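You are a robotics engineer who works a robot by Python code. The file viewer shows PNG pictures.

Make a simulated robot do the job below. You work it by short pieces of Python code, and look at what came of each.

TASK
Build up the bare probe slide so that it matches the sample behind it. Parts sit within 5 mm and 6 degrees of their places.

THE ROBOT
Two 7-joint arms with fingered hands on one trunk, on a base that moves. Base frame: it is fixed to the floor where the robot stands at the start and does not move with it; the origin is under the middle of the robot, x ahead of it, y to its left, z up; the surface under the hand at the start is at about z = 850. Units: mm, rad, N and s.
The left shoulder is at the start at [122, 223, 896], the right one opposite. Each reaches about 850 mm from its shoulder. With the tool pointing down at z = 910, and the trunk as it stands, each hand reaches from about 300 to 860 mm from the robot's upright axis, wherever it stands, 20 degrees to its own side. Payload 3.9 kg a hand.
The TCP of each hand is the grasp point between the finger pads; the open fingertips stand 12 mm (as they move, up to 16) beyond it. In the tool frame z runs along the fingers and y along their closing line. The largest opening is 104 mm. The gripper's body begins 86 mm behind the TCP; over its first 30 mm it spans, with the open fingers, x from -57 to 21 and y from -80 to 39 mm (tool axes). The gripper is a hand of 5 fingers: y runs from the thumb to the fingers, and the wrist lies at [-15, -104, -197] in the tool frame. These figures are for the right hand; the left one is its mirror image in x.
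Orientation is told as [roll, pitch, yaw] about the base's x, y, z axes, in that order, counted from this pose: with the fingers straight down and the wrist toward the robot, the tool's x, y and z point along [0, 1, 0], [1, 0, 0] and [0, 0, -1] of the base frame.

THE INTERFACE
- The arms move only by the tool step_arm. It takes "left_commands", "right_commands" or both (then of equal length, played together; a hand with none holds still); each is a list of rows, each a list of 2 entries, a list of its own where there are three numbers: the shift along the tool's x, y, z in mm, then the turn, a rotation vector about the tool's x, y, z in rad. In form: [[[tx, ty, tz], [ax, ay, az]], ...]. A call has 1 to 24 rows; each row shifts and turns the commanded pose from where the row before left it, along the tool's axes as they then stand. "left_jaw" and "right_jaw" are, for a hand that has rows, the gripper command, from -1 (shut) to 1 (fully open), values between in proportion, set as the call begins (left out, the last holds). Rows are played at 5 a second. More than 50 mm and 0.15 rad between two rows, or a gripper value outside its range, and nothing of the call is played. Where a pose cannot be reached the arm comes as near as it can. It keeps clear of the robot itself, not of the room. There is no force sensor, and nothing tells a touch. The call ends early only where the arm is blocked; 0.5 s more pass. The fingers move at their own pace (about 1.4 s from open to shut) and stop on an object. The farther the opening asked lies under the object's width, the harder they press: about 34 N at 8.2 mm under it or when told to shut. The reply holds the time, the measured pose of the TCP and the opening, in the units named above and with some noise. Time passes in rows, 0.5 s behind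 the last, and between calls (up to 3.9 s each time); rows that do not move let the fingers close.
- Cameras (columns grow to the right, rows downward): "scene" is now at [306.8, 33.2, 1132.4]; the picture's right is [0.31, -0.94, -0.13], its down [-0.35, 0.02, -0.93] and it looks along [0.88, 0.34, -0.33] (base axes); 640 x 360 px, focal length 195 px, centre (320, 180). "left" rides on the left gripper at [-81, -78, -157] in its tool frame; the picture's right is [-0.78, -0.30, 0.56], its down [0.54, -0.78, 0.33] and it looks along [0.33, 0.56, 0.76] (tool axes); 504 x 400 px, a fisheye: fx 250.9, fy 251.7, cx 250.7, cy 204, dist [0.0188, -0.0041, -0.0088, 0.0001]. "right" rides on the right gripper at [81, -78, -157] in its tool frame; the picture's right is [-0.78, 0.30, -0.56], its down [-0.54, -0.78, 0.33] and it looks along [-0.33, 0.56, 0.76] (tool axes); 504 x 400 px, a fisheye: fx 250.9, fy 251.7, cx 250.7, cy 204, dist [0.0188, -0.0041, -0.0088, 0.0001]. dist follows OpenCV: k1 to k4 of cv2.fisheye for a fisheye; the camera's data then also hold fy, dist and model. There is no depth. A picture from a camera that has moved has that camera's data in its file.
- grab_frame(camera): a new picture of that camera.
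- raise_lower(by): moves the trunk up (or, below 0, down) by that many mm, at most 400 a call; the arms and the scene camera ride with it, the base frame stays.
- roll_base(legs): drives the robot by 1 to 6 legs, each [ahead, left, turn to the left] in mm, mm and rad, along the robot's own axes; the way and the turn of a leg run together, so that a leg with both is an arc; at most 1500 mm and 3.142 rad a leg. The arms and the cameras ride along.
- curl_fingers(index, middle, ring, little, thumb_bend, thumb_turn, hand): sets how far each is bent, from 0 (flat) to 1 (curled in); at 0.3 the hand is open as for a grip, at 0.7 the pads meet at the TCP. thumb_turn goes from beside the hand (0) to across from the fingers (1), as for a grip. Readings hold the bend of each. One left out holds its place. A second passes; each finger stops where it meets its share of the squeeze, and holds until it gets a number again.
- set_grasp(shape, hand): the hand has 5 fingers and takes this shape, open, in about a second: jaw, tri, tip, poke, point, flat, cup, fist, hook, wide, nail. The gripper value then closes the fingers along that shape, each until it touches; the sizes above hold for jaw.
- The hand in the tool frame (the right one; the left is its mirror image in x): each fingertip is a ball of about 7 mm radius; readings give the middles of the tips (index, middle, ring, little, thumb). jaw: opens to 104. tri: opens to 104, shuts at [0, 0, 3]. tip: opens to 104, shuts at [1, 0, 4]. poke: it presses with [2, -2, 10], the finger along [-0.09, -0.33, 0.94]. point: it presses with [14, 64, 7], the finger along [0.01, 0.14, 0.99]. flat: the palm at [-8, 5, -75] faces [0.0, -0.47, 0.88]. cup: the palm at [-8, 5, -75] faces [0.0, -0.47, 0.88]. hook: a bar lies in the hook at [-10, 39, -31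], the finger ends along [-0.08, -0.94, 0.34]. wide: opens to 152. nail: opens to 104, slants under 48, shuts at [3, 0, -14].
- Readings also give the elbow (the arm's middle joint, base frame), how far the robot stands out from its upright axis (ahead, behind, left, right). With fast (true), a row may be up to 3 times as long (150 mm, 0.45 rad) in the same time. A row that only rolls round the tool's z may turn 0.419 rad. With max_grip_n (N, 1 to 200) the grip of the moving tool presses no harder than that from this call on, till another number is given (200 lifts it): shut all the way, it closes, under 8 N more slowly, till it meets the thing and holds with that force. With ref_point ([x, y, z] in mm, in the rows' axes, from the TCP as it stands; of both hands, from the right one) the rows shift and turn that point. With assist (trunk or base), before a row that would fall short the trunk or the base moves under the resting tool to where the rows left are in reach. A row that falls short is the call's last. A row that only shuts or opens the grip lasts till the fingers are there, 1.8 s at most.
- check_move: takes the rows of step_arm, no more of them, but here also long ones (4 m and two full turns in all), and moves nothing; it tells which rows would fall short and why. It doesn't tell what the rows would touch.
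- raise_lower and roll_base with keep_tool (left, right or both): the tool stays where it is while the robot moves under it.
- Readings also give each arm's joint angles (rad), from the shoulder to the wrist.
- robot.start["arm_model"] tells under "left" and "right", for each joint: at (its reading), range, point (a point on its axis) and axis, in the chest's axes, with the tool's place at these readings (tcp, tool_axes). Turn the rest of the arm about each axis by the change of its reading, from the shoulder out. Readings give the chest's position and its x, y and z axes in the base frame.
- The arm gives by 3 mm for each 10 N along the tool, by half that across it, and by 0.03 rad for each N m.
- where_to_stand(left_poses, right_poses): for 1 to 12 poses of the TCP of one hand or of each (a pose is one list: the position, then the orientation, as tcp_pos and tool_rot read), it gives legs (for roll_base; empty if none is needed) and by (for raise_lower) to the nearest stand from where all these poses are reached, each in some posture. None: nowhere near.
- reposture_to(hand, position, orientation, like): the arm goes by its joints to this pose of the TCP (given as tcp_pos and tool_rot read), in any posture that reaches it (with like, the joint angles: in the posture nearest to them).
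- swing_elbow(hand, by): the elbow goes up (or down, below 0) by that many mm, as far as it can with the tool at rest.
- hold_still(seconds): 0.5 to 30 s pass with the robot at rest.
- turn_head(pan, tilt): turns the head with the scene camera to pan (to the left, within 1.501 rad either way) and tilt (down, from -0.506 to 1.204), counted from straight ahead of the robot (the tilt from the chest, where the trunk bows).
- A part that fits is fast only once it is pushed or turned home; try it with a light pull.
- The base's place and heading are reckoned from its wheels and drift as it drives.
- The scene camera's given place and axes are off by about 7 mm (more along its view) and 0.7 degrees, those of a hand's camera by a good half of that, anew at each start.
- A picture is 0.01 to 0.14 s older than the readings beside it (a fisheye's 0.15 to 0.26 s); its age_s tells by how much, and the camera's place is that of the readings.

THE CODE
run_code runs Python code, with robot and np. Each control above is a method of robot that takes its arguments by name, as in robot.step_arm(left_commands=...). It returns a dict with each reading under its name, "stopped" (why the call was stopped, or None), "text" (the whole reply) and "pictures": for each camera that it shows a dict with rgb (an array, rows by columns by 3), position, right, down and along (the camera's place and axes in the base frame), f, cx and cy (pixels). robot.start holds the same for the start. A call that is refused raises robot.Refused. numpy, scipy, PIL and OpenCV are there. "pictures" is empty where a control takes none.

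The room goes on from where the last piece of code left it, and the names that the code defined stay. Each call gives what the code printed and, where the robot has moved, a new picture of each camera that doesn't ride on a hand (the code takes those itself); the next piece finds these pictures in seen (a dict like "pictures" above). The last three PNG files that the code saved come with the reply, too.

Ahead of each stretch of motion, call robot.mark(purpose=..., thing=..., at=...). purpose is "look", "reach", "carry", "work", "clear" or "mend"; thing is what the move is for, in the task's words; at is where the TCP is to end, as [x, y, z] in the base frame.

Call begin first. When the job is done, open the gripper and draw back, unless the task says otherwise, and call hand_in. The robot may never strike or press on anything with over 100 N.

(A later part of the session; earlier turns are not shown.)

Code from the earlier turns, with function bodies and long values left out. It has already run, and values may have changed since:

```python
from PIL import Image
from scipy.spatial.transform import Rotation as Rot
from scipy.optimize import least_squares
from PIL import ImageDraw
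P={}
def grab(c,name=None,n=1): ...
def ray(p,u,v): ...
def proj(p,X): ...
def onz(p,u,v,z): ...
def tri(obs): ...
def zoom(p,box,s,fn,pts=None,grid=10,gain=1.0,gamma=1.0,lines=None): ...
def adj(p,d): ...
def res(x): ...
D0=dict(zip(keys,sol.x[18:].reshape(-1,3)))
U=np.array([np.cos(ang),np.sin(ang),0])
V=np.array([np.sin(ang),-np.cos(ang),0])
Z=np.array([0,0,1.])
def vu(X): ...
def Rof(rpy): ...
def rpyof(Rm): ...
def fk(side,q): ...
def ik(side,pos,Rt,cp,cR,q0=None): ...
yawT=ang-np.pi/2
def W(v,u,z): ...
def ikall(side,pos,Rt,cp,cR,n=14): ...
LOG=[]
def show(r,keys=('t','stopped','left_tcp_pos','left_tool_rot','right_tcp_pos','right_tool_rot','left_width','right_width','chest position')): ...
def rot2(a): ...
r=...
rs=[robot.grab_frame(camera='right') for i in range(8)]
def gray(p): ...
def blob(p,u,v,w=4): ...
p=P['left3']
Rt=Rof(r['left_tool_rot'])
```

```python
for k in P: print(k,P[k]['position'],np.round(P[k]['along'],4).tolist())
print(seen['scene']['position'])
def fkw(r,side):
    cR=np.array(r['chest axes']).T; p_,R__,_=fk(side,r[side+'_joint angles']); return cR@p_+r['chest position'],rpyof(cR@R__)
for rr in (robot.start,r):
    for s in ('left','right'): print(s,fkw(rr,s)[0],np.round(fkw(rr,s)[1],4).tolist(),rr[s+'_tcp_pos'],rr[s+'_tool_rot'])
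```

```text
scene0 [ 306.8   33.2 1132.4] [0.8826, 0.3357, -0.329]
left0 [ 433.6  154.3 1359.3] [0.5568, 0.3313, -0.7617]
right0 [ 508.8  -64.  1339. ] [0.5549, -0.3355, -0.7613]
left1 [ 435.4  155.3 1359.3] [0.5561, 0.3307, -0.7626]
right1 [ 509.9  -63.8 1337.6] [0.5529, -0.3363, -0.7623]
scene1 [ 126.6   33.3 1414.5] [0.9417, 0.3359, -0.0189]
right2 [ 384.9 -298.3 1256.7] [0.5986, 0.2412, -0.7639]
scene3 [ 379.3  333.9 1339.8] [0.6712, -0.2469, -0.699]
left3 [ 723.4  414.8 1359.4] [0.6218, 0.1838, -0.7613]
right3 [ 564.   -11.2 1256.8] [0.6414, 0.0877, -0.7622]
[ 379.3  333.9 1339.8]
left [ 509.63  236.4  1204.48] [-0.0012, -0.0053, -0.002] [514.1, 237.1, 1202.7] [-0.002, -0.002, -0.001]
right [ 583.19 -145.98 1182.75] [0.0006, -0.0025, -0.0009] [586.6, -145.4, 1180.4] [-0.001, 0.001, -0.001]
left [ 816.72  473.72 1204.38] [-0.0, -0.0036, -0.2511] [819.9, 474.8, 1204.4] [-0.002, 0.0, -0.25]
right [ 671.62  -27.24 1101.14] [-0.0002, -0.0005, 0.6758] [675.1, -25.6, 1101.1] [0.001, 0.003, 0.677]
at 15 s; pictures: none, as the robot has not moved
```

```python
src=r'''
class Model:
    def __init__(s):
        s.v={}; s.pri={}; s.pobs=[]; s.eobs=[]; s.view={}
    def add(s,name,val,sig):
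        val=np.atleast_1d(np.array(val,float)); s.v[name]=val.copy(); s.pri[name]=(val.copy(),np.broadcast_to(np.array(sig,float),val.shape).copy())
M=Model()
def Rz(a): return np.array([[np.cos(a),-np.sin(a),0],[np.sin(a),np.cos(a),0],[0,0,1.]])
def ortho(p):
    if 'Rc' not in p:
        Um,_,Vt=np.linalg.svd(np.stack([p['right'],p['down'],p['along']],1)); p['Rc']=Um@Vt
    return p['Rc']
def cam(name,v=None):
    v=M.v if v is None else v
    p=P[name]; kind=name.rstrip('0123456789'); d=v['m_'+kind]
    if 'n_'+name in v: d=d+v['n_'+name]
    Rm=ortho(p); pos=p['position']+Rm@d[:3]; Rn=Rm@Rot.from_rotvec(d[3:6]/1000).as_matrix()
    if int(name[len(kind):])<3:
        b=v['base0']; Q=Rz(b[2]/1000); pos=Q@pos+[b[0],b[1],0]; Rn=Q@Rn
    q=dict(p); q['position']=pos; q['right'],q['down'],q['along']=Rn.T; q['Rc']=Rn
    if kind=='scene': q['cx']=p['cx']-.5; q['cy']=p['cy']-.5
    return q
TF=np.stack([V,U,Z],1)   # table frame (v,u,z) -> base
def frame(a):
    # a: v,u,z, yaw, rot about v, rot about u (mrad)
    Rm=Rz(a[3]/1000)
    if len(a)>4: Rm=Rm@Rot.from_rotvec([a[4]/1000,a[5]/1000,0]).as_matrix()
    return TF@a[:3],TF@Rm
def put(a,X):
    o,Rm=frame(a); return np.asarray(X,float)@Rm.T+o
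def camrays(p,uv):
    uv=np.atleast_2d(uv)
    if p.get('model')=='fisheye':
        x=(uv[:,0]-p['cx'])/p['f']; y=(uv[:,1]-p['cy'])/p['fy']; td=np.hypot(x,y); k=p['dist']; th=td.copy()
        for i in range(20): th=td/(1+k[0]*th**2+k[1]*th**4+k[2]*th**6+k[3]*th**8)
        s=np.sin(th)/np.maximum(td,1e-9); return np.stack([x*s,y*s,np.cos(th)],1)
    d=np.stack([(uv[:,0]-p['cx'])/p['f'],(uv[:,1]-p['cy'])/p['f'],np.ones(len(uv))],1); return d/np.linalg.norm(d,axis=1)[:,None]
def residuals(v,pobs,eobs):
    cs={}; out=[]
    def C(n):
        if n not in cs: cs[n]=cam(n,v)
        return cs[n]
    for o in pobs: out.append((proj(C(o['view']),o['f'](v))[0]-o['uv'])/o['sig'])
    for o in eobs:
        c=C(o['view']); g=o['f'](v); A,B=g[0],g[1]; d=o['rays']@c['Rc'].T
        a=A-c['position']; e=(B-A)/np.linalg.norm(B-A)
        if len(g)==2:
            n=np.cross(a,e); n/=np.linalg.norm(n); out.append(c['f']*(d@n)/o['sig'])
        else:
            n=np.cross(d,e); n/=np.linalg.norm(n,axis=1)[:,None]
            out.append((np.abs(n@a)-g[2])*c['f']/np.linalg.norm((A+B)/2-c['position'])/o['sig'])
    return out
def solve(free=None,pobs=None,eobs=None,verbose=True,nfev=25):
    free=list(M.v) if free is None else free
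    pobs=M.pobs if pobs is None else pobs; eobs=M.eobs if eobs is None else eobs
    idx=np.cumsum([0]+[len(M.v[k]) for k in free])
    mu=np.concatenate([M.pri[k][0] for k in free]); sg=np.concatenate([M.pri[k][1] for k in free])
    def unpack(x):
        v=dict(M.v)
        for i,k in enumerate(free): v[k]=x[idx[i]:idx[i+1]]
        return v
    def f(x):
        r_=np.concatenate(residuals(unpack(x),pobs,eobs)); r_=np.sign(r_)*np.sqrt(2*4*(np.sqrt(1+r_**2/4)-1))
        return np.r_[r_,(x-mu)/sg]
    x=np.concatenate([M.v[k] for k in free]).astype(float)
    for it in range(nfev):
        r0=f(x); J=np.stack([(f(x+np.eye(len(x))[i]*1e-3)-r0)/1e-3 for i in range(len(x))],1)
        H=J.T@J; dx=-np.linalg.solve(H,J.T@r0); st=1.
        while st>.01 and (f(x+st*dx)**2).sum()>(r0**2).sum(): st/=2
        x=x+st*dx
        if np.abs(st*dx).max()<.02: break
    M.v=unpack(x); sd=np.sqrt(np.diag(np.linalg.inv(H))); M.sd=getattr(M,'sd',{})
    for i,k in enumerate(free):
        M.sd[k]=sd[idx[i]:idx[i+1]]
        if verbose and not k.startswith('n_'): print(k,M.v[k],'+-',M.sd[k])
    if verbose: print('chi2',round((f(x)**2).sum(),1),'n',len(r0)-len(x),'it',it)
from scipy.ndimage import map_coordinates, gaussian_filter1d
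def findedge(view,f,rng_=2.0,t0=.15,t1=.85,sig=.3,minc=6,n=None,side=1,name=''):
    c=cam(view); g=f(M.v); A,B=g[0],g[1]
    if len(g)==3:
        e=(B-A)/np.linalg.norm(B-A); a=A-c['position']; a=a-e*(a@e); D=np.linalg.norm(a); a/=D; s_=g[2]/D
        off=g[2]*(side*np.cross(e,a)*np.sqrt(1-s_**2)-a*s_); A=A+off;B=B+off
    pa,pb=proj(c,[A+(B-A)*t0,A+(B-A)*t1]); Lp=np.linalg.norm(pb-pa)
    n=n or int(np.clip(Lp/1.5,3,40)); ts=np.linspace(t0,t1,n)
    X=A+(B-A)*ts[:,None]; q=proj(c,X); tq=proj(c,X+(B-A)*1e-3)-q; tq/=np.linalg.norm(tq,axis=1)[:,None]; nq=np.stack([-tq[:,1],tq[:,0]],1)
    ss=np.arange(-rng_-2,rng_+2.01,.1); img=c['rgb'].astype(float)
    pts=q[:,None,:]+ss[None,:,None]*nq[:,None,:]
    if pts[...,0].min()<0 or pts[...,1].min()<0 or pts[...,0].max()>img.shape[1]-1 or pts[...,1].max()>img.shape[0]-1: return None
    if 'spl' not in P[view]:
        from scipy.ndimage import spline_filter
        P[view]['spl']=[spline_filter(img[...,k]) for k in range(3)]
    prof=np.stack([map_coordinates(P[view]['spl'][k],[pts[...,1],pts[...,0]],order=3,prefilter=False) for k in range(3)],-1)
    groups=np.array_split(np.arange(n),2 if n>=6 else 1) if n<18 else np.array_split(np.arange(n),3)
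    uv=[];offs=[]
    for gi in groups:
        gr=gaussian_filter1d(prof[gi].mean(0),5,axis=0,order=1)*10; mag=np.linalg.norm(gr,axis=1)
        ok=np.where((np.abs(ss)<=rng_)&(mag>=np.roll(mag,1))&(mag>=np.roll(mag,-1))&(mag>minc))[0]
        if len(ok)==0: continue
        i=ok[np.argmax(mag[ok]*np.exp(-(ss[ok]/(1.5*rng_))**2))]
        o_=ss[i]+.1*.5*(mag[i-1]-mag[i+1])/(mag[i-1]-2*mag[i]+mag[i+1]-1e-9)
        Xm=A+(B-A)*ts[gi].mean(); nm=nq[gi].mean(0); uv.append(proj(c,Xm)[0]+o_*nm/np.linalg.norm(nm)); offs.append(o_)
    if not uv: return None
    uv=np.array(uv)
    return dict(view=view,f=f,uv=uv,rays=camrays(c,uv),sig=sig,name=name,offs=np.array(offs))
'''
exec(src)
M.add('m_left',np.zeros(6),[2.5]*3+[5]*3); M.add('m_right',np.zeros(6),[2.5]*3+[5]*3); M.add('m_scene',np.zeros(6),[5,5,8,10,10,10])
M.add('base0',np.zeros(3),[15,15,20])
M.add('plate',[538,625,900,0],[50,50,50,100]); M.add('samp',[778,626,970,0],[50,50,50,100])
M.add('pdim',[31,85.5,11.8,-6.4,0.3],[2,3,1,3,.5])  # screw half v, half u, hole half v, hole u, screw height
def screw(obj,sv,su): return lambda v: put(v[obj],[sv*v['pdim'][0],su*v['pdim'][1],v['pdim'][4]])
def hole(sv): return lambda v: put(v['plate'],[sv*v['pdim'][2],v['pdim'][3],0])
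FE={'pNR':screw('plate',-1,-1),'pFR':screw('plate',1,-1),'pNL':screw('plate',-1,1),'pFL':screw('plate',1,1),'hN':hole(-1),'hF':hole(1),
    'sNR':screw('samp',-1,-1),'sFR':screw('samp',1,-1),'sNL':screw('samp',-1,1),'sFL':screw('samp',1,1)}
man={'left0':dict(pFR=(275.3,205.7),pNR=(276.5,232.4),pNL=(216.2,243.3),hF=(246.2,220.7),hN=(246.1,230.3),sNR=(257.3,127),sFR=(257,108.5),sNL=(204.2,150.8)),
'right0':dict(pFR=(23.4,98.2),hF=(8.3,80),sNR=(97.3,45.8),sFR=(121.2,40),sNL=(72.9,10.8)),
'scene0':dict(pFR=(284.8,208.2),pNR=(266.6,219),pNL=(233,206.5),sNR=(320.8,165.7),sFR=(331.3,160.6)),
'right2':dict(pNR=(209.4,33.3),pFR=(228,43),sNR=(292.2,57.8),sFR=(307.4,68.6)),
'right3':dict(pNR=(102.3,93),pFR=(134.5,98.7),pNL=(119.5,39.4),pFL=(145.3,45.4),hN=(119.5,66.5),hF=(130.6,68.8),sNR=(236.6,97.5),sFR=(262.5,106.3),sNL=(229.2,45.8)),
'left3':dict(pFR=(453.7,242.2),pNR=(467.3,275.2),pFL=(367,283.6),pNL=(378,316.7),hF=(418.4,272.8),hN=(423.4,285.8),sFR=(389.6,116.5),sNR=(407.4,140.4),sNL=(323.3,185.2)),
'scene3':dict(pFR=(290.8,209.7),pNR=(288,228.8),pNL=(222.6,227.8),hN=(259.3,222.4),sNR=(295.3,152.1),sFR=(297.2,141.8),sNL=(242.8,151.5))}
def addblob(view,k,uv=None,sig=.15,w=4):
    if uv is None: uv=proj(cam(view),FE[k](M.v))[0]
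    b=blob(P[view],*uv,w=w)
    if b is None or np.hypot(b[0]-uv[0],b[1]-uv[1])>2.5: print('miss',view,k,uv,b); return
    M.pobs.append(dict(view=view,f=FE[k],uv=np.array(b[:2]),sig=sig*(2 if view.startswith('scene') else 1)*(2 if k[0]=='h' else 1),name=k))
for vw,dd in man.items():
    for k,uv in dd.items(): addblob(vw,k,uv,sig=.2,w=3)
solve()
def report(pobs=None,eobs=None):
    pobs=M.pobs if pobs is None else pobs; eobs=M.eobs if eobs is None else eobs
    rr=residuals(M.v,pobs,eobs); last=None
    for o,x in zip(pobs+eobs,rr):
        if o['view']!=last: print('\n'+o['view'],end=': '); last=o['view']
        print(o['name'],np.round(x*o['sig'],1),end=' ')
    print()
report()
```

```text
miss right0 hF (8.3, 80) (np.float64(56.05685010438807), np.float64(47.95724716910584), np.float64(117.55871436266237))
miss scene0 pFR (284.8, 208.2) (np.float64(287.1055721663928), np.float64(210.63225477364162), np.float64(99.47347306232429))
miss scene0 pNR (266.6, 219) (np.float64(269.25624729185915), np.float64(221.521137430147), np.float64(278.00016460046453))
miss scene0 pNL (233, 206.5) (np.float64(237.64507124786013), np.float64(205.20863366392328), np.float64(119.91609410651944))
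miss scene0 sFR (331.3, 160.6) (np.float64(54.502095681202064), np.float64(312.83895077573), np.float64(1594.5293648857153))
miss right2 pNR (209.4, 33.3) (np.float64(211.02661518720467), np.float64(35.70290711112178), np.float64(56.0161901255296))
miss right2 sFR (307.4, 68.6) (np.float64(224.29532081666758), np.float64(117.87290092376281), np.float64(10565.128123587332))
miss scene3 hN (259.3, 222.4) (np.float64(260.4548036215636), np.float64(219.5333064462966), np.float64(75.87504109479352))
miss scene3 sNR (295.3, 152.1) (np.float64(271.16366677771435), np.float64(161.5050705342407), np.float64(89.50623041535745))
miss scene3 sFR (297.2, 141.8) (np.float64(290.3776494436397), np.float64(155.32890176701017), np.float64(62.659623020225354))
miss scene3 sNL (242.8, 151.5) (np.float64(230.73411446881056), np.float64(152.29253217668156), np.float64(62.2445697105341))
m_left [ 2.08  0.98 -0.24 -1.57  0.2  -0.02] +- [1.86 1.83 1.56 2.48 1.66 2.35]
m_right [-0.6   0.19 -1.23 -0.02  3.05 -2.77] +- [1.64 1.18 1.49 1.96 1.95 2.25]
m_scene [ 2.34 -1.72 -7.02  6.14 10.26  5.16] +- [3.59 3.73 3.15 6.36 6.24 5.55]
base0 [-5.39 -8.39 -5.46] +- [1.11 1.8  1.79]
plate [538.45 612.58 896.16  -1.77] +- [1.43 1.87 2.49 2.7 ]
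samp [779.77 612.64 966.84  -0.83] +- [1.13 1.7  2.48 3.11]
pdim [31.15 85.96 11.95 -5.96  0.24] +- [0.15 0.39 0.32 0.42 0.42]
chi2 49.6 n 72 it 8

left0: pFR [0.1 0.1] pNR [0.1 0.1] pNL [-0.   0.2] hF [-0.1 -0. ] hN [-0.1  0. ] sNR [ 0.  -0.1] sFR [-0.1  0. ] sNL [ 0.  -0.1] 
right0: pFR [ 0. -0.] sNR [-0.  0.] sFR [-0.  0.] sNL [-0.1 -0. ] 
scene0: sNR [ 0.2 -0.2] 
right2: pFR [ 1.1 -0.7] sNR [-0.2  0.8] 
right3: pNR [-0.1 -0. ] pFR [0.1 0.1] pNL [-0.2  0.1] pFL [0.  0.1] hN [0.  0.2] hF [0.1 0.1] sNR [-0.  -0.2] sFR [ 0.  -0.1] sNL [-0. -0.] 
left3: pFR [0.2 0. ] pNR [-0.1 -0.1] pFL [0. 0.] pNL [-0.2 -0.1] hF [ 0. -0.] hN [-0.1 -0.1] sFR [0. 0.] sNR [-0.  0.] sNL [ 0.  -0.1] 
scene3: pFR [-0.   0.1] pNR [-0.1  0. ] pNL [ 0. -0.]
at 15 s; pictures: none, as the robot has not moved
```

```python
M.pobs=[o for o in M.pobs if o['view']!='right2']
def b0(X):
    b=M.v['base0']; return vu(Rz(b[2]/1000)@X+[b[0],b[1],0])
cc=b0((D0['cNL']+D0['cNR']+D0['cFL']+D0['cFR'])/4); print(cc,b0(D0['yel']),b0(D0['red']),b0(D0['tip']))
M.add('car',[cc[0],cc[1],876,1379],[20,20,20,200]); M.add('cdim',[46,56,51],[3,3,3])
y=b0(D0['yel']); M.add('yel',[y[0],y[1],909,0],[20,20,20,100]); M.add('ydim',[44,15,14],[4,3,3])
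y=b0(D0['red']); M.add('red',[y[0],y[1],909,0],[20,20,20,100]); M.add('rdim',[36,10,14],[4,3,3])
M.add('rack',[697,328,876,0],[20,20,20,100]); M.add('kdim',[48,118,33],[4,4,4])
M.add('sloc',[31,-6,0,0],[5,5,3,3])  # sample: carriage u, yellow u, yellow gap, red gap
M.add('pbox',[78,187,16],[4,4,4])
def boxf(pose,dim,off=lambda v:(0,0,0)):
    def corner(v,s): 
        d=dim(v) if callable(dim) else v[dim]; return put(v[pose],np.array([s[0]*d[0]/2,s[1]*d[1]/2,(s[2]+1)/2*d[2]])+off(v))
    return corner
BOX={'car':boxf('car','cdim'),'yel':boxf('yel','ydim'),'red':boxf('red','rdim'),'rack':boxf('rack','kdim'),
 'scar':boxf('samp','cdim',lambda v:(0,v['sloc'][0],0)),'syel':boxf('samp','ydim',lambda v:(0,v['sloc'][1],v['sloc'][2])),
 'sred':boxf('samp','rdim',lambda v:(0,v['sloc'][0],v['cdim'][2]+v['sloc'][3])),
 'plate':boxf('plate','pbox',lambda v:(0,0,-v['pbox'][2]))}
NM=[{-1:'N',1:'F'},{-1:'R',1:'L'},{-1:'B',1:'T'}]
def boxedges(bn,view,minpx=2.5):
    c=cam(view); cf=BOX[bn]; out={}
    ctr=cf(M.v,(0,0,0))
    def facing(ax,s):
        e=np.zeros(3);e[ax]=s; fc=cf(M.v,e); n=fc-ctr; n/=np.linalg.norm(n); w=c['position']-fc; return n@w/np.linalg.norm(w)
    for ax in range(3):
        a,b=[i for i in range(3) if i!=ax]
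        for sa in(-1,1):
            for sb in(-1,1):
                if max(facing(a,sa),facing(b,sb))<=0: continue
                s0=np.zeros(3);s0[a]=sa;s0[b]=sb;s1=s0.copy();s0[ax]=-1;s1[ax]=1
                ok=True
                pa,pb=proj(c,[cf(M.v,s0),cf(M.v,s1)]); t=(pb-pa)/np.linalg.norm(pb-pa)
                for k,sk,o_ in((a,sa,b),(b,sb,a)):
                    if facing(k,sk)>0:
                        m=(s0+s1)/2; m2=m.copy(); m2[o_]*=-1; d=np.diff(proj(c,[cf(M.v,m),cf(M.v,m2)]),axis=0)[0]
                        if abs(d[0]*t[1]-d[1]*t[0])<minpx: ok=False
                if ok and np.linalg.norm(pb-pa)>5:
                    sil=min(facing(a,sa),facing(b,sb))<=0
                    out[NM[a][sa]+NM[b][sb]]=((lambda s0,s1:lambda v:(cf(v,s0),cf(v,s1)))(s0,s1),sil)
    return out
def overlay(view,boxes,fn=None,s=None,extra=[],pad=10,gamma=.75,eobs=None,size=700,draw=True):
    c=cam(view); lines=[f(M.v) for b in boxes for f,_ in boxedges(b,view,0).values()]+list(extra)
    q=proj(c,np.array([l[:2] for l in lines]).reshape(-1,3)); H,Wd=c['rgb'].shape[:2]
    x0,y0=np.maximum(q.min(0)-pad,0).astype(int); x1,y1=np.minimum(q.max(0)+pad,[Wd,H]).astype(int)
    s=s or max(2,int(size/max(x1-x0,y1-y0)))
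    im=zoom(c,(x0,y0,x1,y1),s,None,lines=[l[:2] for l in lines] if draw else None,gamma=gamma); d=ImageDraw.Draw(im)
    for o in (M.eobs if eobs is None else eobs):
        if o['view']==view and draw:
            for u,v in o['uv']: X=(u-x0+.5)*s;Y=(v-y0+.5)*s; d.ellipse([X-2,Y-2,X+2,Y+2],fill=(255,0,255))
    d.text((20,im.size[1]-14),view,fill=(255,255,255))
    if fn: im.save(fn)
    return im
def sheet(ims,fn,cols=3):
    w=max(i.size[0] for i in ims);h=max(i.size[1] for i in ims); rows=(len(ims)+cols-1)//cols
    o=Image.new('RGB',(w*min(cols,len(ims)),h*rows))
    for i,im in enumerate(ims): o.paste(im,(i%cols*w,i//cols*h))
    o.save(fn)
sheet([overlay(v_,['car'],size=480) for v_ in ['left0','right0','right2','scene0','scene3','right3']],'a.png')
sheet([overlay(v_,['yel','red','rack'],size=520) for v_ in ['left0','right0','right2','left3','scene3','right3']],'b.png')
sheet([overlay(v_,['scar','syel','sred'],size=480) for v_ in ['left0','left3','right3','scene3']]+[overlay(v_,['plate'],size=480) for v_ in ['left3','right3']],'c.png')
```

```text
[778.33 178.66 931.31] [697.28 357.07 927.75] [697.28 296.82 928.75] [638.92 412.84 906.35]
at 15 s; pictures: a.png, b.png, c.png
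```

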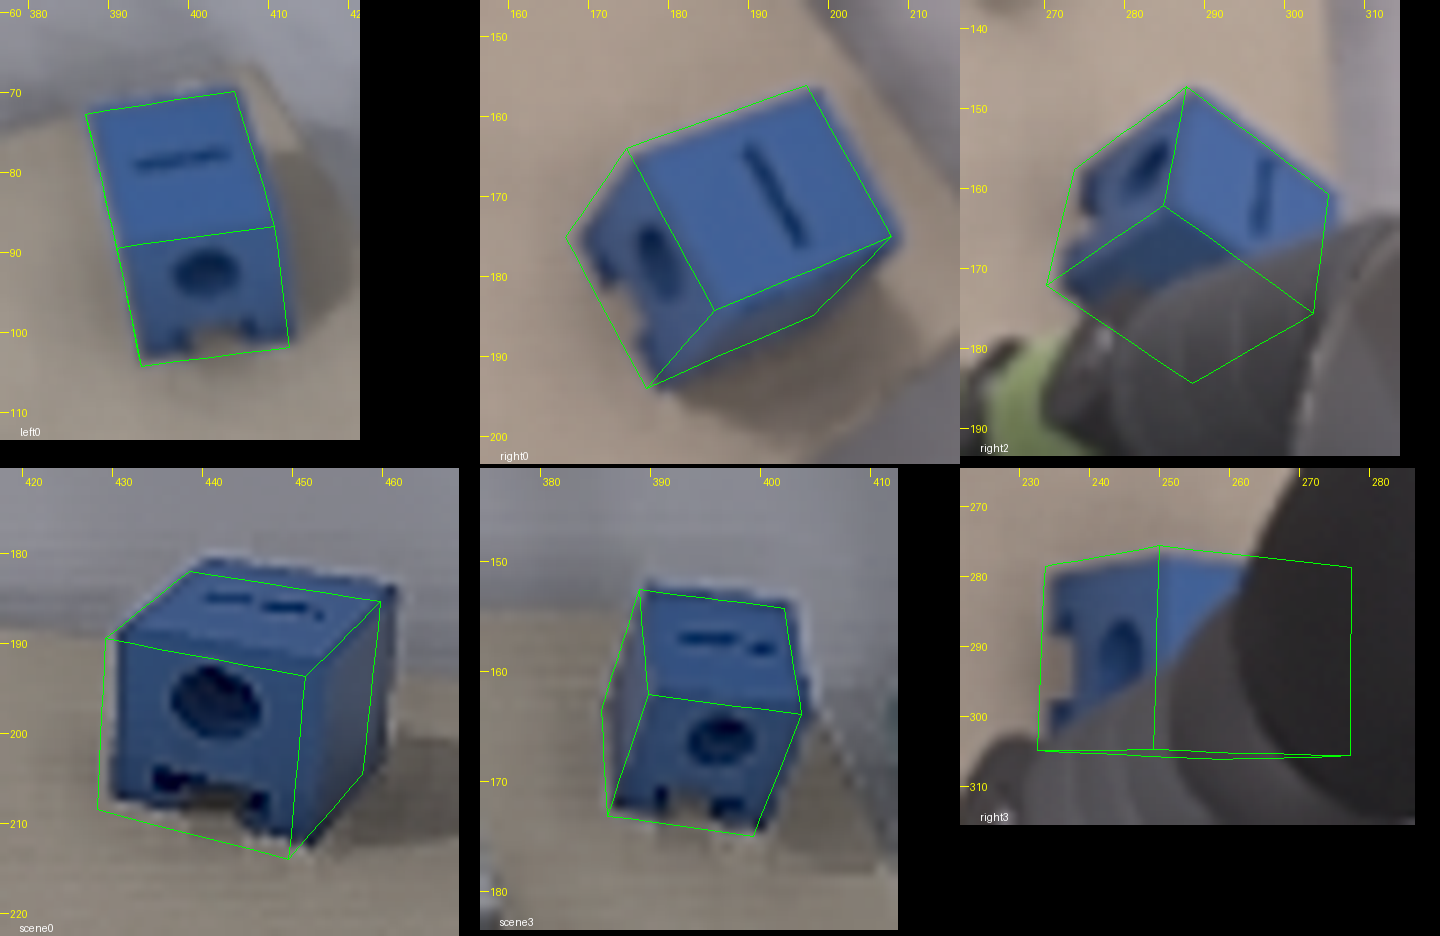

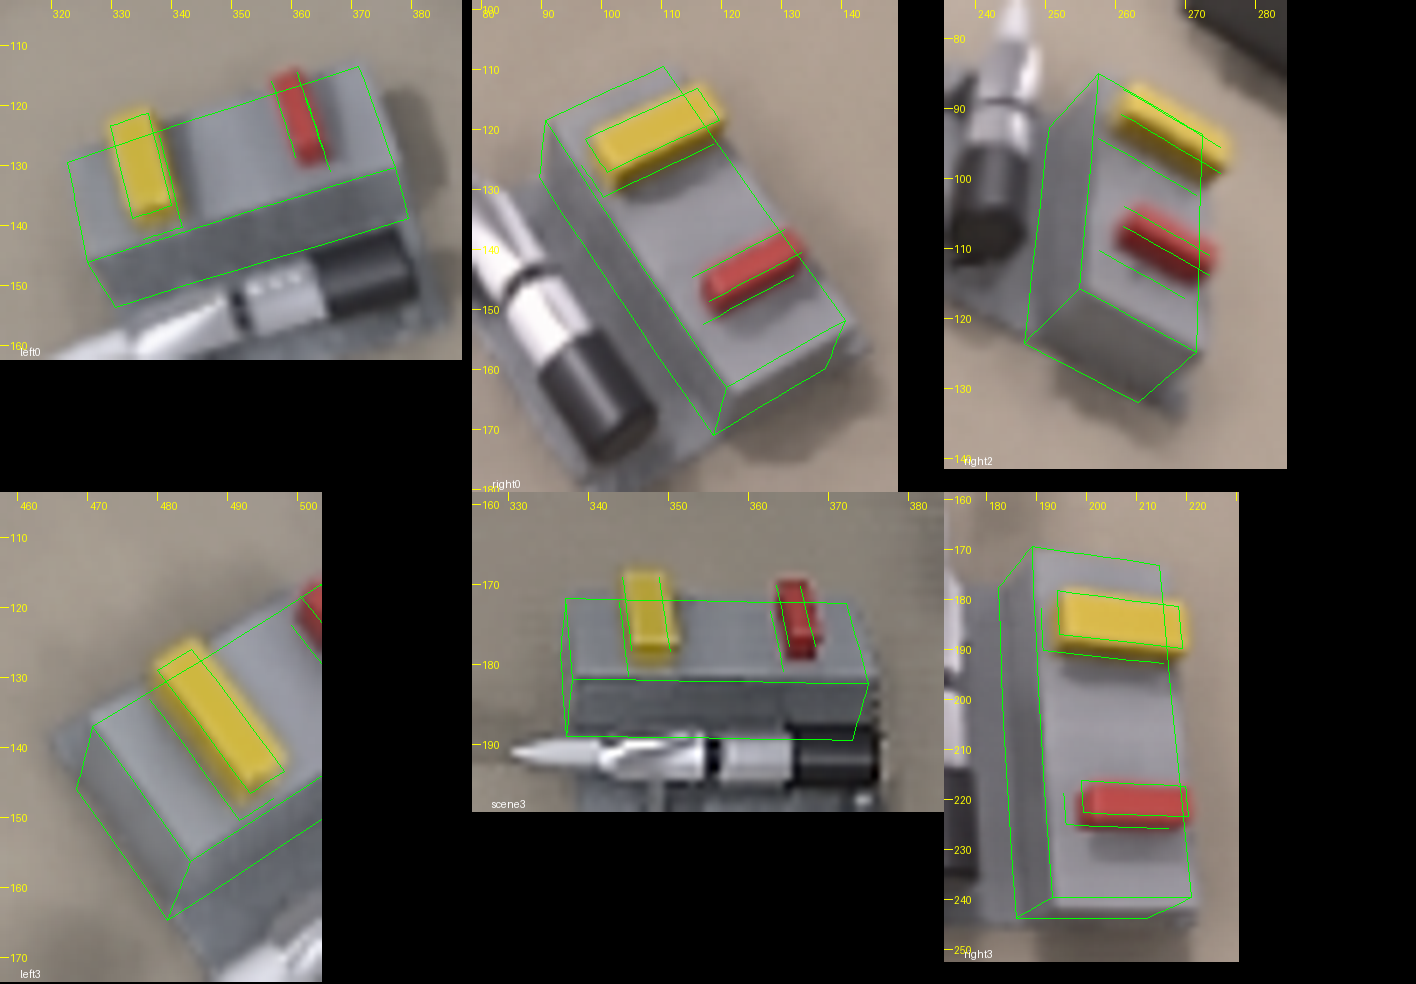

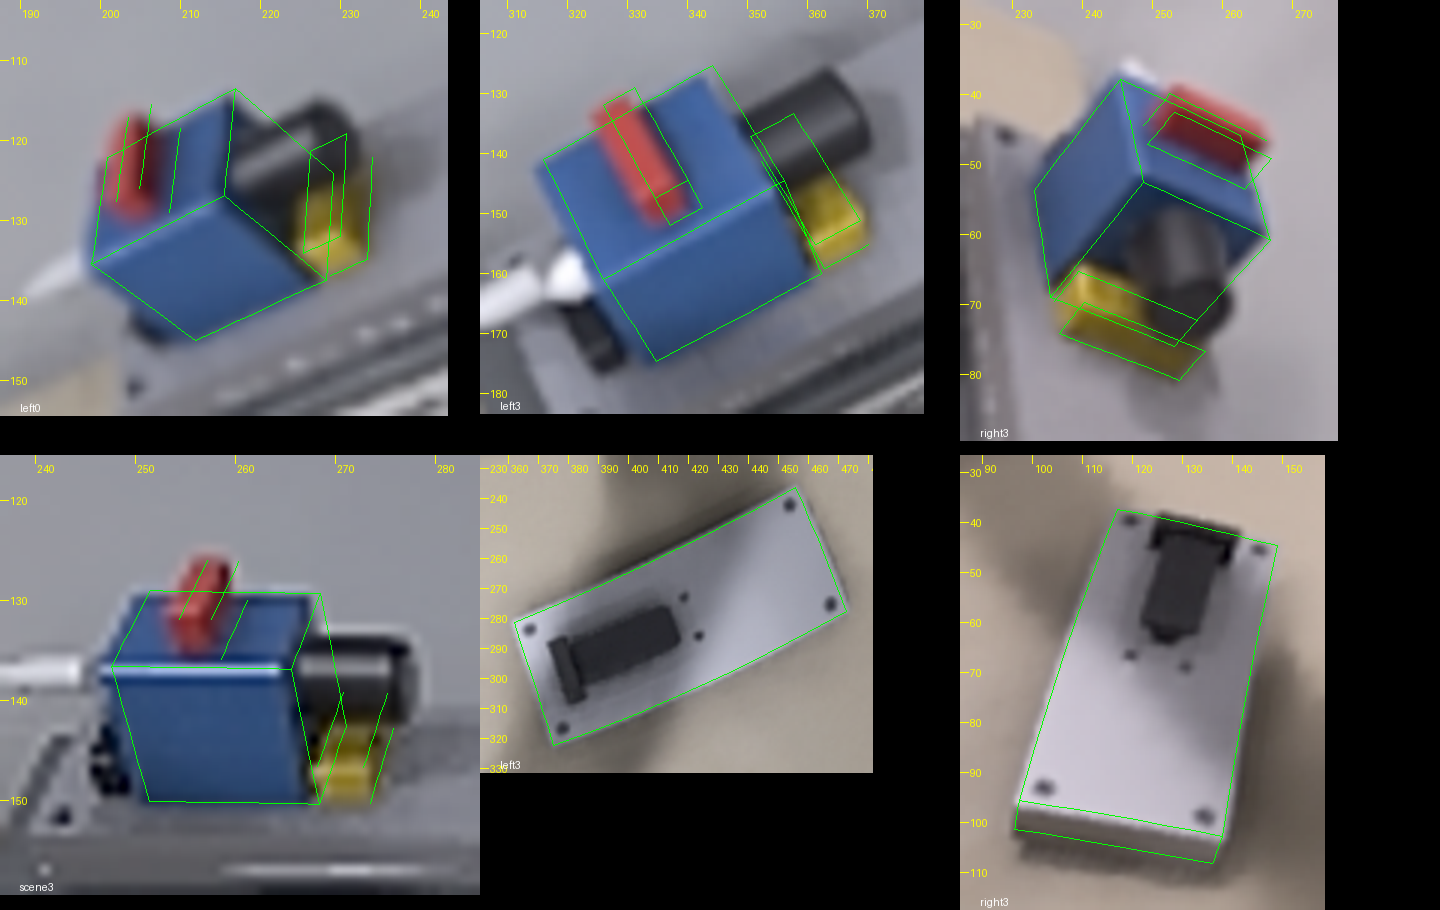

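```python
SPEC=[]  # (view, box, include or None, exclude, sig)
def spec(view,box,inc=None,exc=(),sig=.35,tr={}): SPEC.append((view,box,inc,exc,sig,tr))
def collect(specs,rng_=2.0):
    out=[]
    for view,box,inc,exc,sig,tr in specs:
        if box in BOX: ed=boxedges(box,view)
        else: ed=CUSTOM[box](view)
        for nm,(f,sil) in ed.items():
            if inc is not None and nm not in inc: continue
            if nm in exc: continue
            t0,t1=tr.get(nm,(.15,.85))
            o=findedge(view,f,rng_=rng_,t0=t0,t1=t1,sig=sig*(1 if sil else 1.7)*(1.7 if view.startswith('scene') else 1),name=box+nm,minc=5,side=-1 if nm.endswith('-') else 1)
            if o: out.append(o)
    return out
CUSTOM={}
for v_ in ['left0','right0','scene0','scene3']: spec(v_,'car',exc=('LB',))
spec('right2','car',inc=('FL','FT','LT'))
spec('right3','car',inc=('FL','FT'),tr={'FT':(.1,.35)})
for v_ in ['left0','right0','right2','left3','right3','scene0','scene3']:
    spec(v_,'yel')
    if v_!='left3': spec(v_,'red')
    spec(v_,'rack',inc=('NT','RT','LT') if v_!='left3' else ('LT',))
for v_ in ['left0','left3','right3','scene0','scene3']:
    spec(v_,'plate',inc=('NT','FT','RT'))
spec('left3','plate',inc=('LT',)); spec('right2','plate',inc=('NT','FT','RT'))
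spec('left3','scar',inc=('NB','NT','LT','FT','NR'),tr={'FT':(.05,.3)}); spec('left3','scar',inc=('FT',),tr={'FT':(.75,.95)}); spec('left3','sred'); spec('left3','syel',inc=('NB','RT','RB','NR'),tr={'RT':(.05,.3),'RB':(.05,.3)})
spec('left0','scar',inc=('NB','NT','NL','NR')); spec('left0','sred')
spec('right3','scar',inc=('NB','NT','NL','NR','FR'),tr={'FR':(.6,.95)}); spec('right3','sred'); spec('right3','syel',inc=('RB','NB'))
spec('scene3','scar',inc=('NB','LT','RT','NT'))
M.v['sloc'][:2]=[34,-5]
for rg_ in (2.8,2.0,1.3):
    M.eobs=collect(SPEC,rg_); solve(verbose=rg_<1.5,nfev=4)
sheet([overlay(v_,['car'],size=480) for v_ in ['left0','right0','right2','scene0','scene3','right3']],'a.png')
sheet([overlay(v_,['yel','red','rack'],size=520) for v_ in ['left0','right0','right2','left3','scene3','right3']],'b.png')
sheet([overlay(v_,['scar','syel','sred'],size=480) for v_ in ['left0','left3','right3','scene3']]+[overlay(v_,['plate'],size=480) for v_ in ['left3','right3']],'c.png')
```

```text
m_left [ 1.7   0.41 -0.11 -0.55  1.07  2.36] +- [1.35 1.52 1.28 1.96 1.34 2.  ]
m_right [-0.64 -2.2  -1.37 -5.74  1.63 -0.54] +- [1.38 0.97 1.13 1.69 1.56 1.83]
m_scene [ 1.04  0.85 -5.68  9.75 12.31  9.75] +- [2.61 2.8  1.13 3.93 3.8  2.53]
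base0 [-6.49 -7.91 -5.71] +- [0.79 1.21 1.15]
plate [538.82 612.64 895.97  -4.59] +- [0.95 1.45 2.17 2.28]
samp [780.2  612.09 965.74  -3.04] +- [0.83 1.24 2.14 2.71]
pdim [31.11 85.87 11.95 -5.83  0.77] +- [0.13 0.28 0.32 0.41 0.3 ]
car [ 778.11  175.98  878.23 1387.38] +- [ 0.81  0.48  2.64 12.23]
cdim [48.   56.22 49.97] +- [0.39 0.47 0.63]
yel [698.25 355.98 911.39 -14.64] +- [ 0.58  0.69  2.35 20.94]
ydim [42.77 17.81 14.27] +- [0.54 0.45 0.65]
red [697.15 295.17 912.45 -20.47] +- [ 0.67  0.67  2.44 33.54]
rdim [32.97 11.47 14.16] +- [0.52 0.41 0.61]
rack [695.91 325.65 878.14   0.89] +- [ 2.12  0.67  4.54 13.98]
kdim [ 48.02 120.3   33.09] +- [3.98 0.62 3.92]
sloc [34.95 -6.    0.16  3.  ] +- [0.3  0.63 0.69 0.68]
pbox [ 80.51 191.08  16.  ] +- [0.45 0.77 4.  ]
chi2 110.0 n 333 it 3
at 15 s; pictures: a.png, b.png, c.png
```

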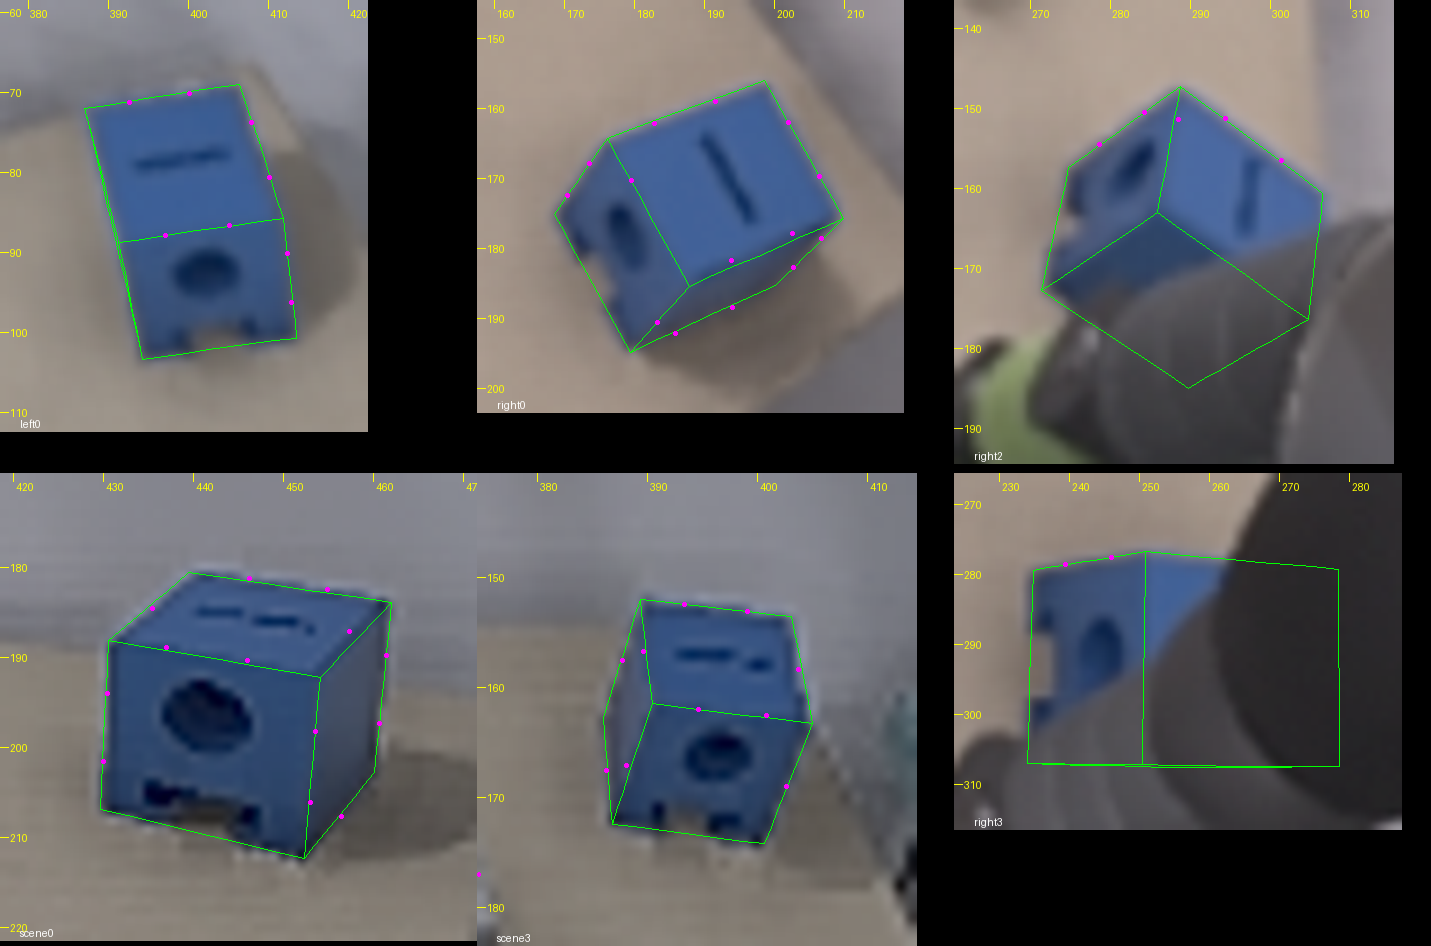

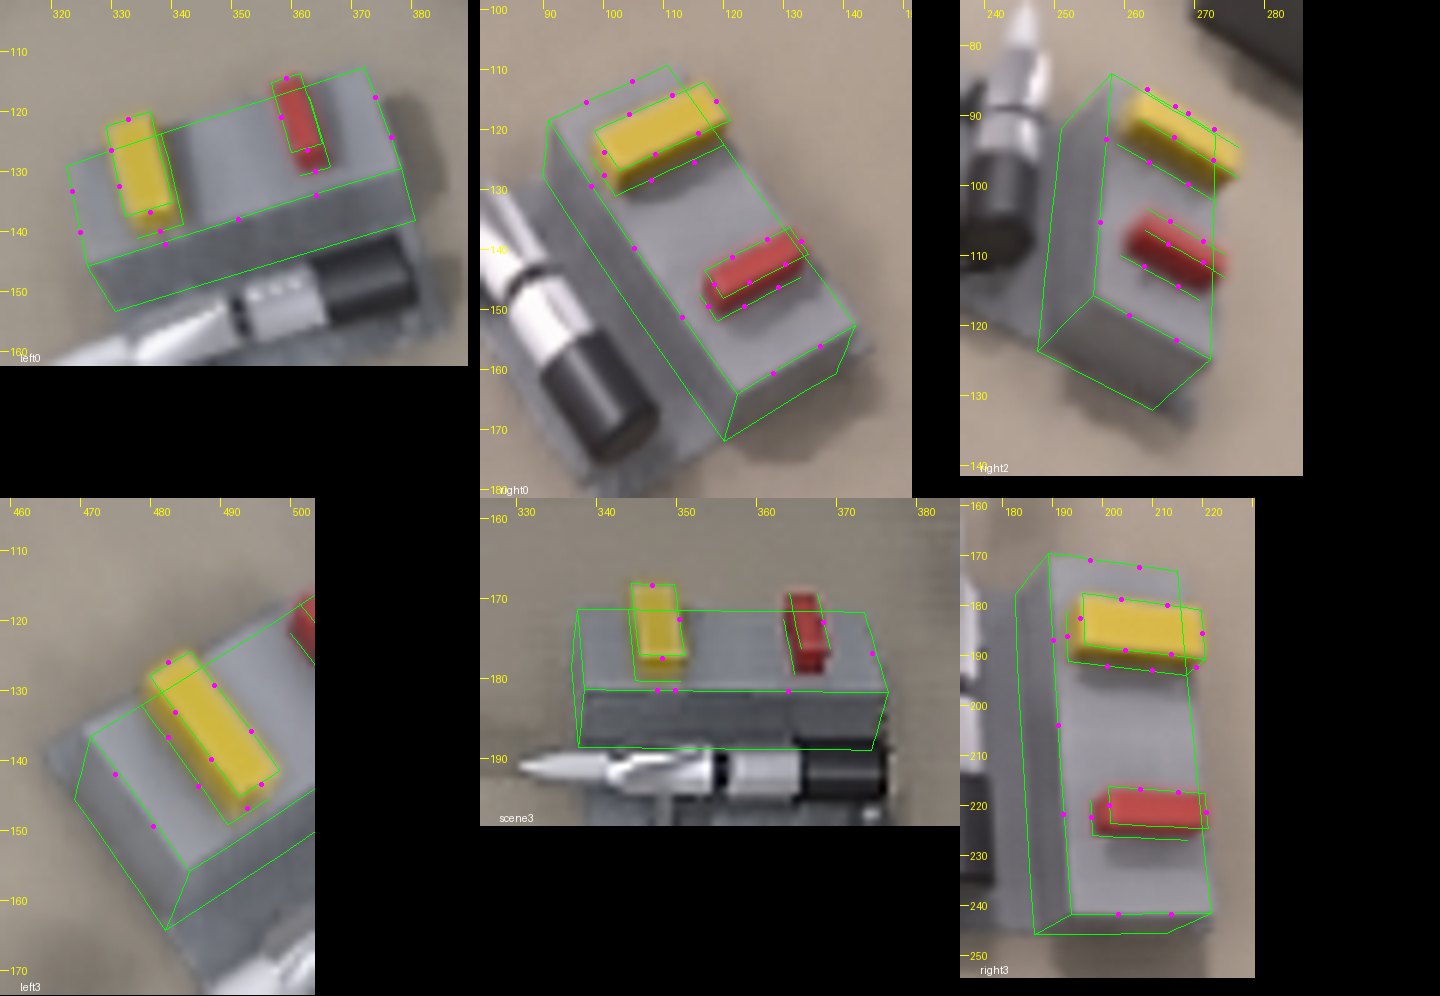

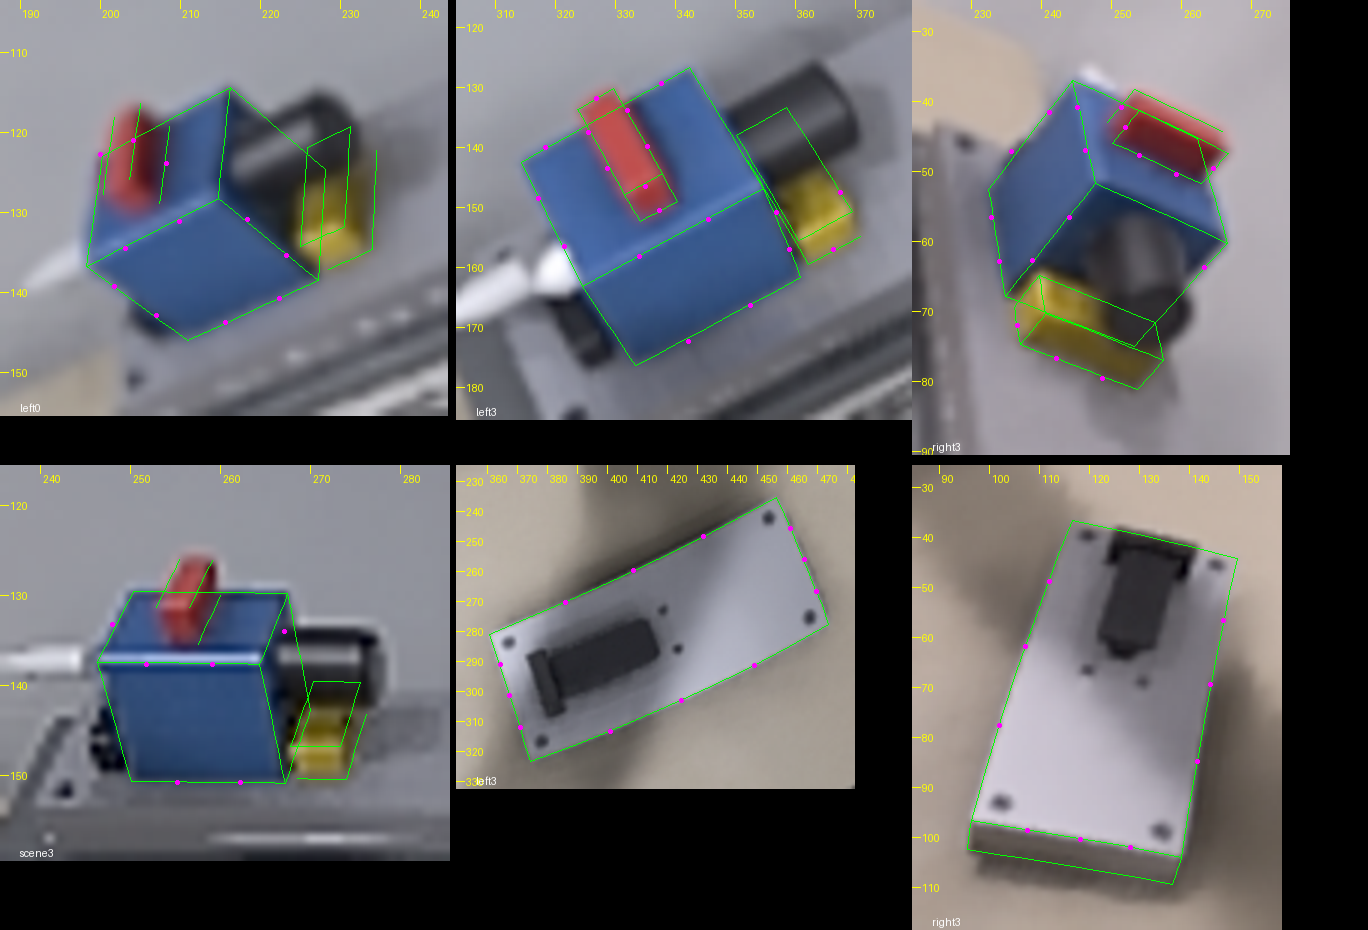

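```python
src2=r'''
PAIRS={'left':[],'right':[]}
def addpair(side,p,r):
    Rt=Rof(r[side+'_tool_rot']); PAIRS[side].append((Rt.T@(p['position']-r[side+'_tcp_pos']),Rt.T@ortho(p)))
def mount(side):
    a=np.mean([x[0] for x in PAIRS[side]],0); nom=np.array([81. if side=='right' else -81.,-78,-157]); a=np.clip(a,nom-.5,nom+.5)
    return a,Rot.from_matrix(np.array([x[1] for x in PAIRS[side]])).mean().as_matrix()
def toolpose(side,p=None):
    if p is None: p=robot.grab_frame(camera=side)['pictures'][side]
    a,Rm=MT[side]; Rt=ortho(p)@Rm.T; return p['position']-Rt@a,Rt
def Rtab(yaw=0,pitch=0,roll=0):   # degrees, about the table's axes
    return Rz(yawT)@Rof(np.radians([roll,pitch,yaw]))
def tabrpy(Rt): return np.degrees(rpyof(Rz(-yawT)@Rt))
from scipy.spatial.transform import Slerp
from scipy.interpolate import CubicSpline
def path(start,wps,n=None,vmax=38,wmax=.11,blend=40):
    Ps=[start[0]]+[w[0] for w in wps]; Rs=[start[1]]+[w[1] for w in wps]
    seg=[max(np.linalg.norm(Ps[i+1]-Ps[i])/vmax,Rot.from_matrix(Rs[i].T@Rs[i+1]).magnitude()/wmax,1e-6) for i in range(len(wps))]
    cum=np.r_[0,np.cumsum(seg)]; T=cum[-1]; sl=Slerp(cum,Rot.from_matrix(np.array(Rs)))
    if n is None: n=int(min(24,max(1,np.ceil(T+(2 if T>1.5 else 0)))))
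    w=np.ones(n)
    if n>=5: w[0]=.4;w[1]=.8;w[-1]=.3;w[-2]=.65
    elif n>=3: w[0]=.7;w[-1]=.6
    s=np.cumsum(w)/w.sum()*T; s[-1]=T
    Pa=np.array(Ps); out=[]
    for x in s:
        hw=min(blend/vmax/2,x,T-x); xs=np.linspace(x-hw,x+hw,9)
        out.append((np.array([np.interp(xs,cum,Pa[:,k]).mean() for k in range(3)]),sl(min(x,T)).as_matrix()))
    return out
def rows_of(start,poses):
    p,Rm=start; rows=[]
    for p2,R2 in poses:
        rows.append([[float(a) for a in Rm.T@(p2-p)],[float(a) for a in Rot.from_matrix(Rm.T@R2).as_rotvec()]]); p,Rm=p2,R2
    return rows
def status(side):
    p,Rm=toolpose(side); c=CMD[side]
    print(side,'at',vu(p),tabrpy(Rm),'| off cmd',vu(p-c[0]),'mrad',vu(Rot.from_matrix(Rm@c[1].T).as_rotvec())*1000,'w',LAST[side+'_width'])
    return p,Rm
def go(right=None,left=None,n=None,check=False,quiet=False,pk={},**kw):
    global LAST
    pl={s:path(CMD[s],w,n,**pk) for s,w in (('right',right),('left',left)) if w}
    N=max(len(x) for x in pl.values())
    pl={s:(x if len(x)==N else path(CMD[s],{'right':right,'left':left}[s],N,**pk)) for s,x in pl.items()}
    cm={s+'_commands':rows_of(CMD[s],x) for s,x in pl.items()}
    if check:
        print(N,'rows',robot.check_move(**cm)['text']); return
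    r=robot.step_arm(**cm,**kw); LAST=r; LOG.append(r['text'])
    for s,x in pl.items(): CMD[s]=x[-1]
    if r['stopped']: print('STOPPED',r['text'])
    for s in pl:
        p=robot.grab_frame(camera=s)['pictures'][s]; addpair(s,p,r)
        if not quiet: status(s)
    return r
'''
exec(src2)
addpair('left',P['left0'],robot.start); addpair('right',P['right0'],robot.start); addpair('left',P['left3'],r); addpair('right',P['right3'],r)
MT={s:mount(s) for s in ('left','right')}; print(MT)
CMD={s:toolpose(s) for s in ('left','right')}; LAST=r
for s in CMD: status(s)
cy=np.degrees(M.v['car'][3]/1000); Rg=Rtab(cy)
pg=put(M.v['car'],[0,0,39])+Rg[:,0]*1.5; print(vu(pg))
go(right=[(pg+Z*110-V*10,Rg),(pg+Z*62,Rg)],check=True)
```

```text
{'left': (array([ -81.5,  -78.5, -156.5]), array([[-0.78,  0.53,  0.33],
       [-0.3 , -0.78,  0.56],
       [ 0.56,  0.33,  0.76]])), 'right': (array([  81.07,  -78.04, -156.99]), array([[-0.78, -0.53, -0.33],
       [ 0.29, -0.78,  0.56],
       [-0.56,  0.33,  0.76]]))}
left at [ 594.29  737.18 1202.83] [-0.15 -0.1   6.81] | off cmd [0. 0. 0.] mrad [0. 0. 0.] w 103.7
right at [ 639.22  219.07 1099.54] [ 0.07  0.12 59.86] | off cmd [0. 0. 0.] mrad [0. 0. 0.] w 103.7
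[776.64 176.25 917.23]
8 rows every row is in reach
right fingertips at the last pose, as now bent (base frame): [[813.0, -62.0, 977.0], [828.0, -70.0, 976.0], [843.0, -79.0, 980.0], [855.0, -89.0, 999.0], [757.0, -165.0, 978.0]]
at 15 s; pictures: scene
```

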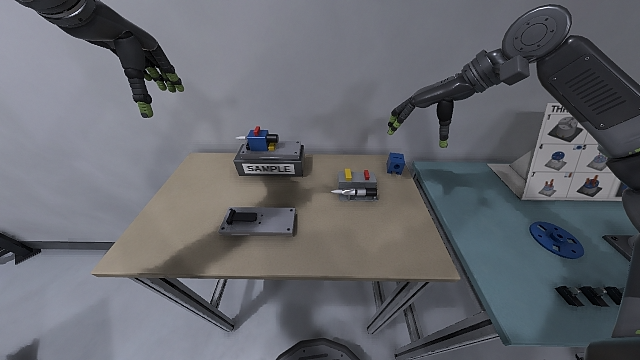

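```python
robot.mark(purpose='reach',thing='blue carriage',at=[float(a) for a in pg])
r=robot.set_grasp(shape='tri',hand='right'); print(r['right_bend'],r['right_fingertips'],r['right_width'])
r=go(right=[(pg+Z*110-V*10,Rg),(pg+Z*55,Rg)],right_jaw=0.55)
print(r['text'])
grab('right','right4',8); grab('left','left4',4)
zoom(P['right4'],(0,0,504,400),2,'a.png',grid=50)
overlay('right4',['car'],'b.png',size=900,pad=20)
```

```text
[0.31, 0.3, 0.92, 0.93, 0.3, 0.97] [[9.2, 58.3, 2.5], [-9.3, 58.7, 4.0], [-25.1, -7.8, -50.0], [-37.5, -9.2, -57.4], [-0.2, -60.0, 2.1]] 101.9
right at [776.65 175.69 973.19] [-0.05  0.06 79.53] | off cmd [ 0.01 -0.56  0.96] mrad [-1.12 -0.61  0.71] w 79.5
t: 18.1
left_tcp_pos: [819.8, 474.9, 1204.5]
left_tool_rot: [-0.002, 0.0, -0.25]
left_width: 103.7
left_shape: jaw
left_bend: [0.3, 0.3, 0.3, 0.3, 0.3, 0.97]
left_fingertips: [[-6.3, 58.4, 3.9], [11.1, 58.4, 3.8], [27.2, 60.3, 0.3], [42.5, 55.9, -19.8], [0.1, -59.5, 1.8]]
left_joint angles: [2.272, 0.833, -1.569, 1.623, 1.557, -1.553, 0.789]
left_elbow: [589.6, 754.6, 1267.4]
right_tcp_pos: [788.9, -116.2, 972.1]
right_tool_rot: [0.0, -0.002, 1.019]
right_width: 79.5
right_shape: tri
right_bend: [0.39, 0.39, 0.95, 0.96, 0.4, 0.99]
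right_fingertips: [[8.9, 47.3, 4.0], [-8.7, 47.8, 4.4], [-24.8, -6.6, -54.5], [-36.0, -7.8, -61.6], [-0.2, -49.0, 3.2]]
right_joint angles: [1.613, 0.599, -1.155, 0.51, 1.841, -1.595, -1.332]
right_elbow: [474.6, -84.7, 1127.8]
right joints allow a turn about the tool's z of: [3.316, 0.0]
trunk travel left (down, up): [-248.0, 143.0]
robot x, y, heading: [263.7, 370.8, -0.246]
stands out: [693.0, 394.0, 519.0, 504.0]
chest position: [259.3, 374.0, 1134.3]
chest axes: [[0.9666, -0.2445, -0.0771], [0.2452, 0.9695, 0.0004], [0.0747, -0.0193, 0.997]]
head pan, tilt: [-0.098, 0.698]
at 18 s; pictures: scene, a.png, b.png
```

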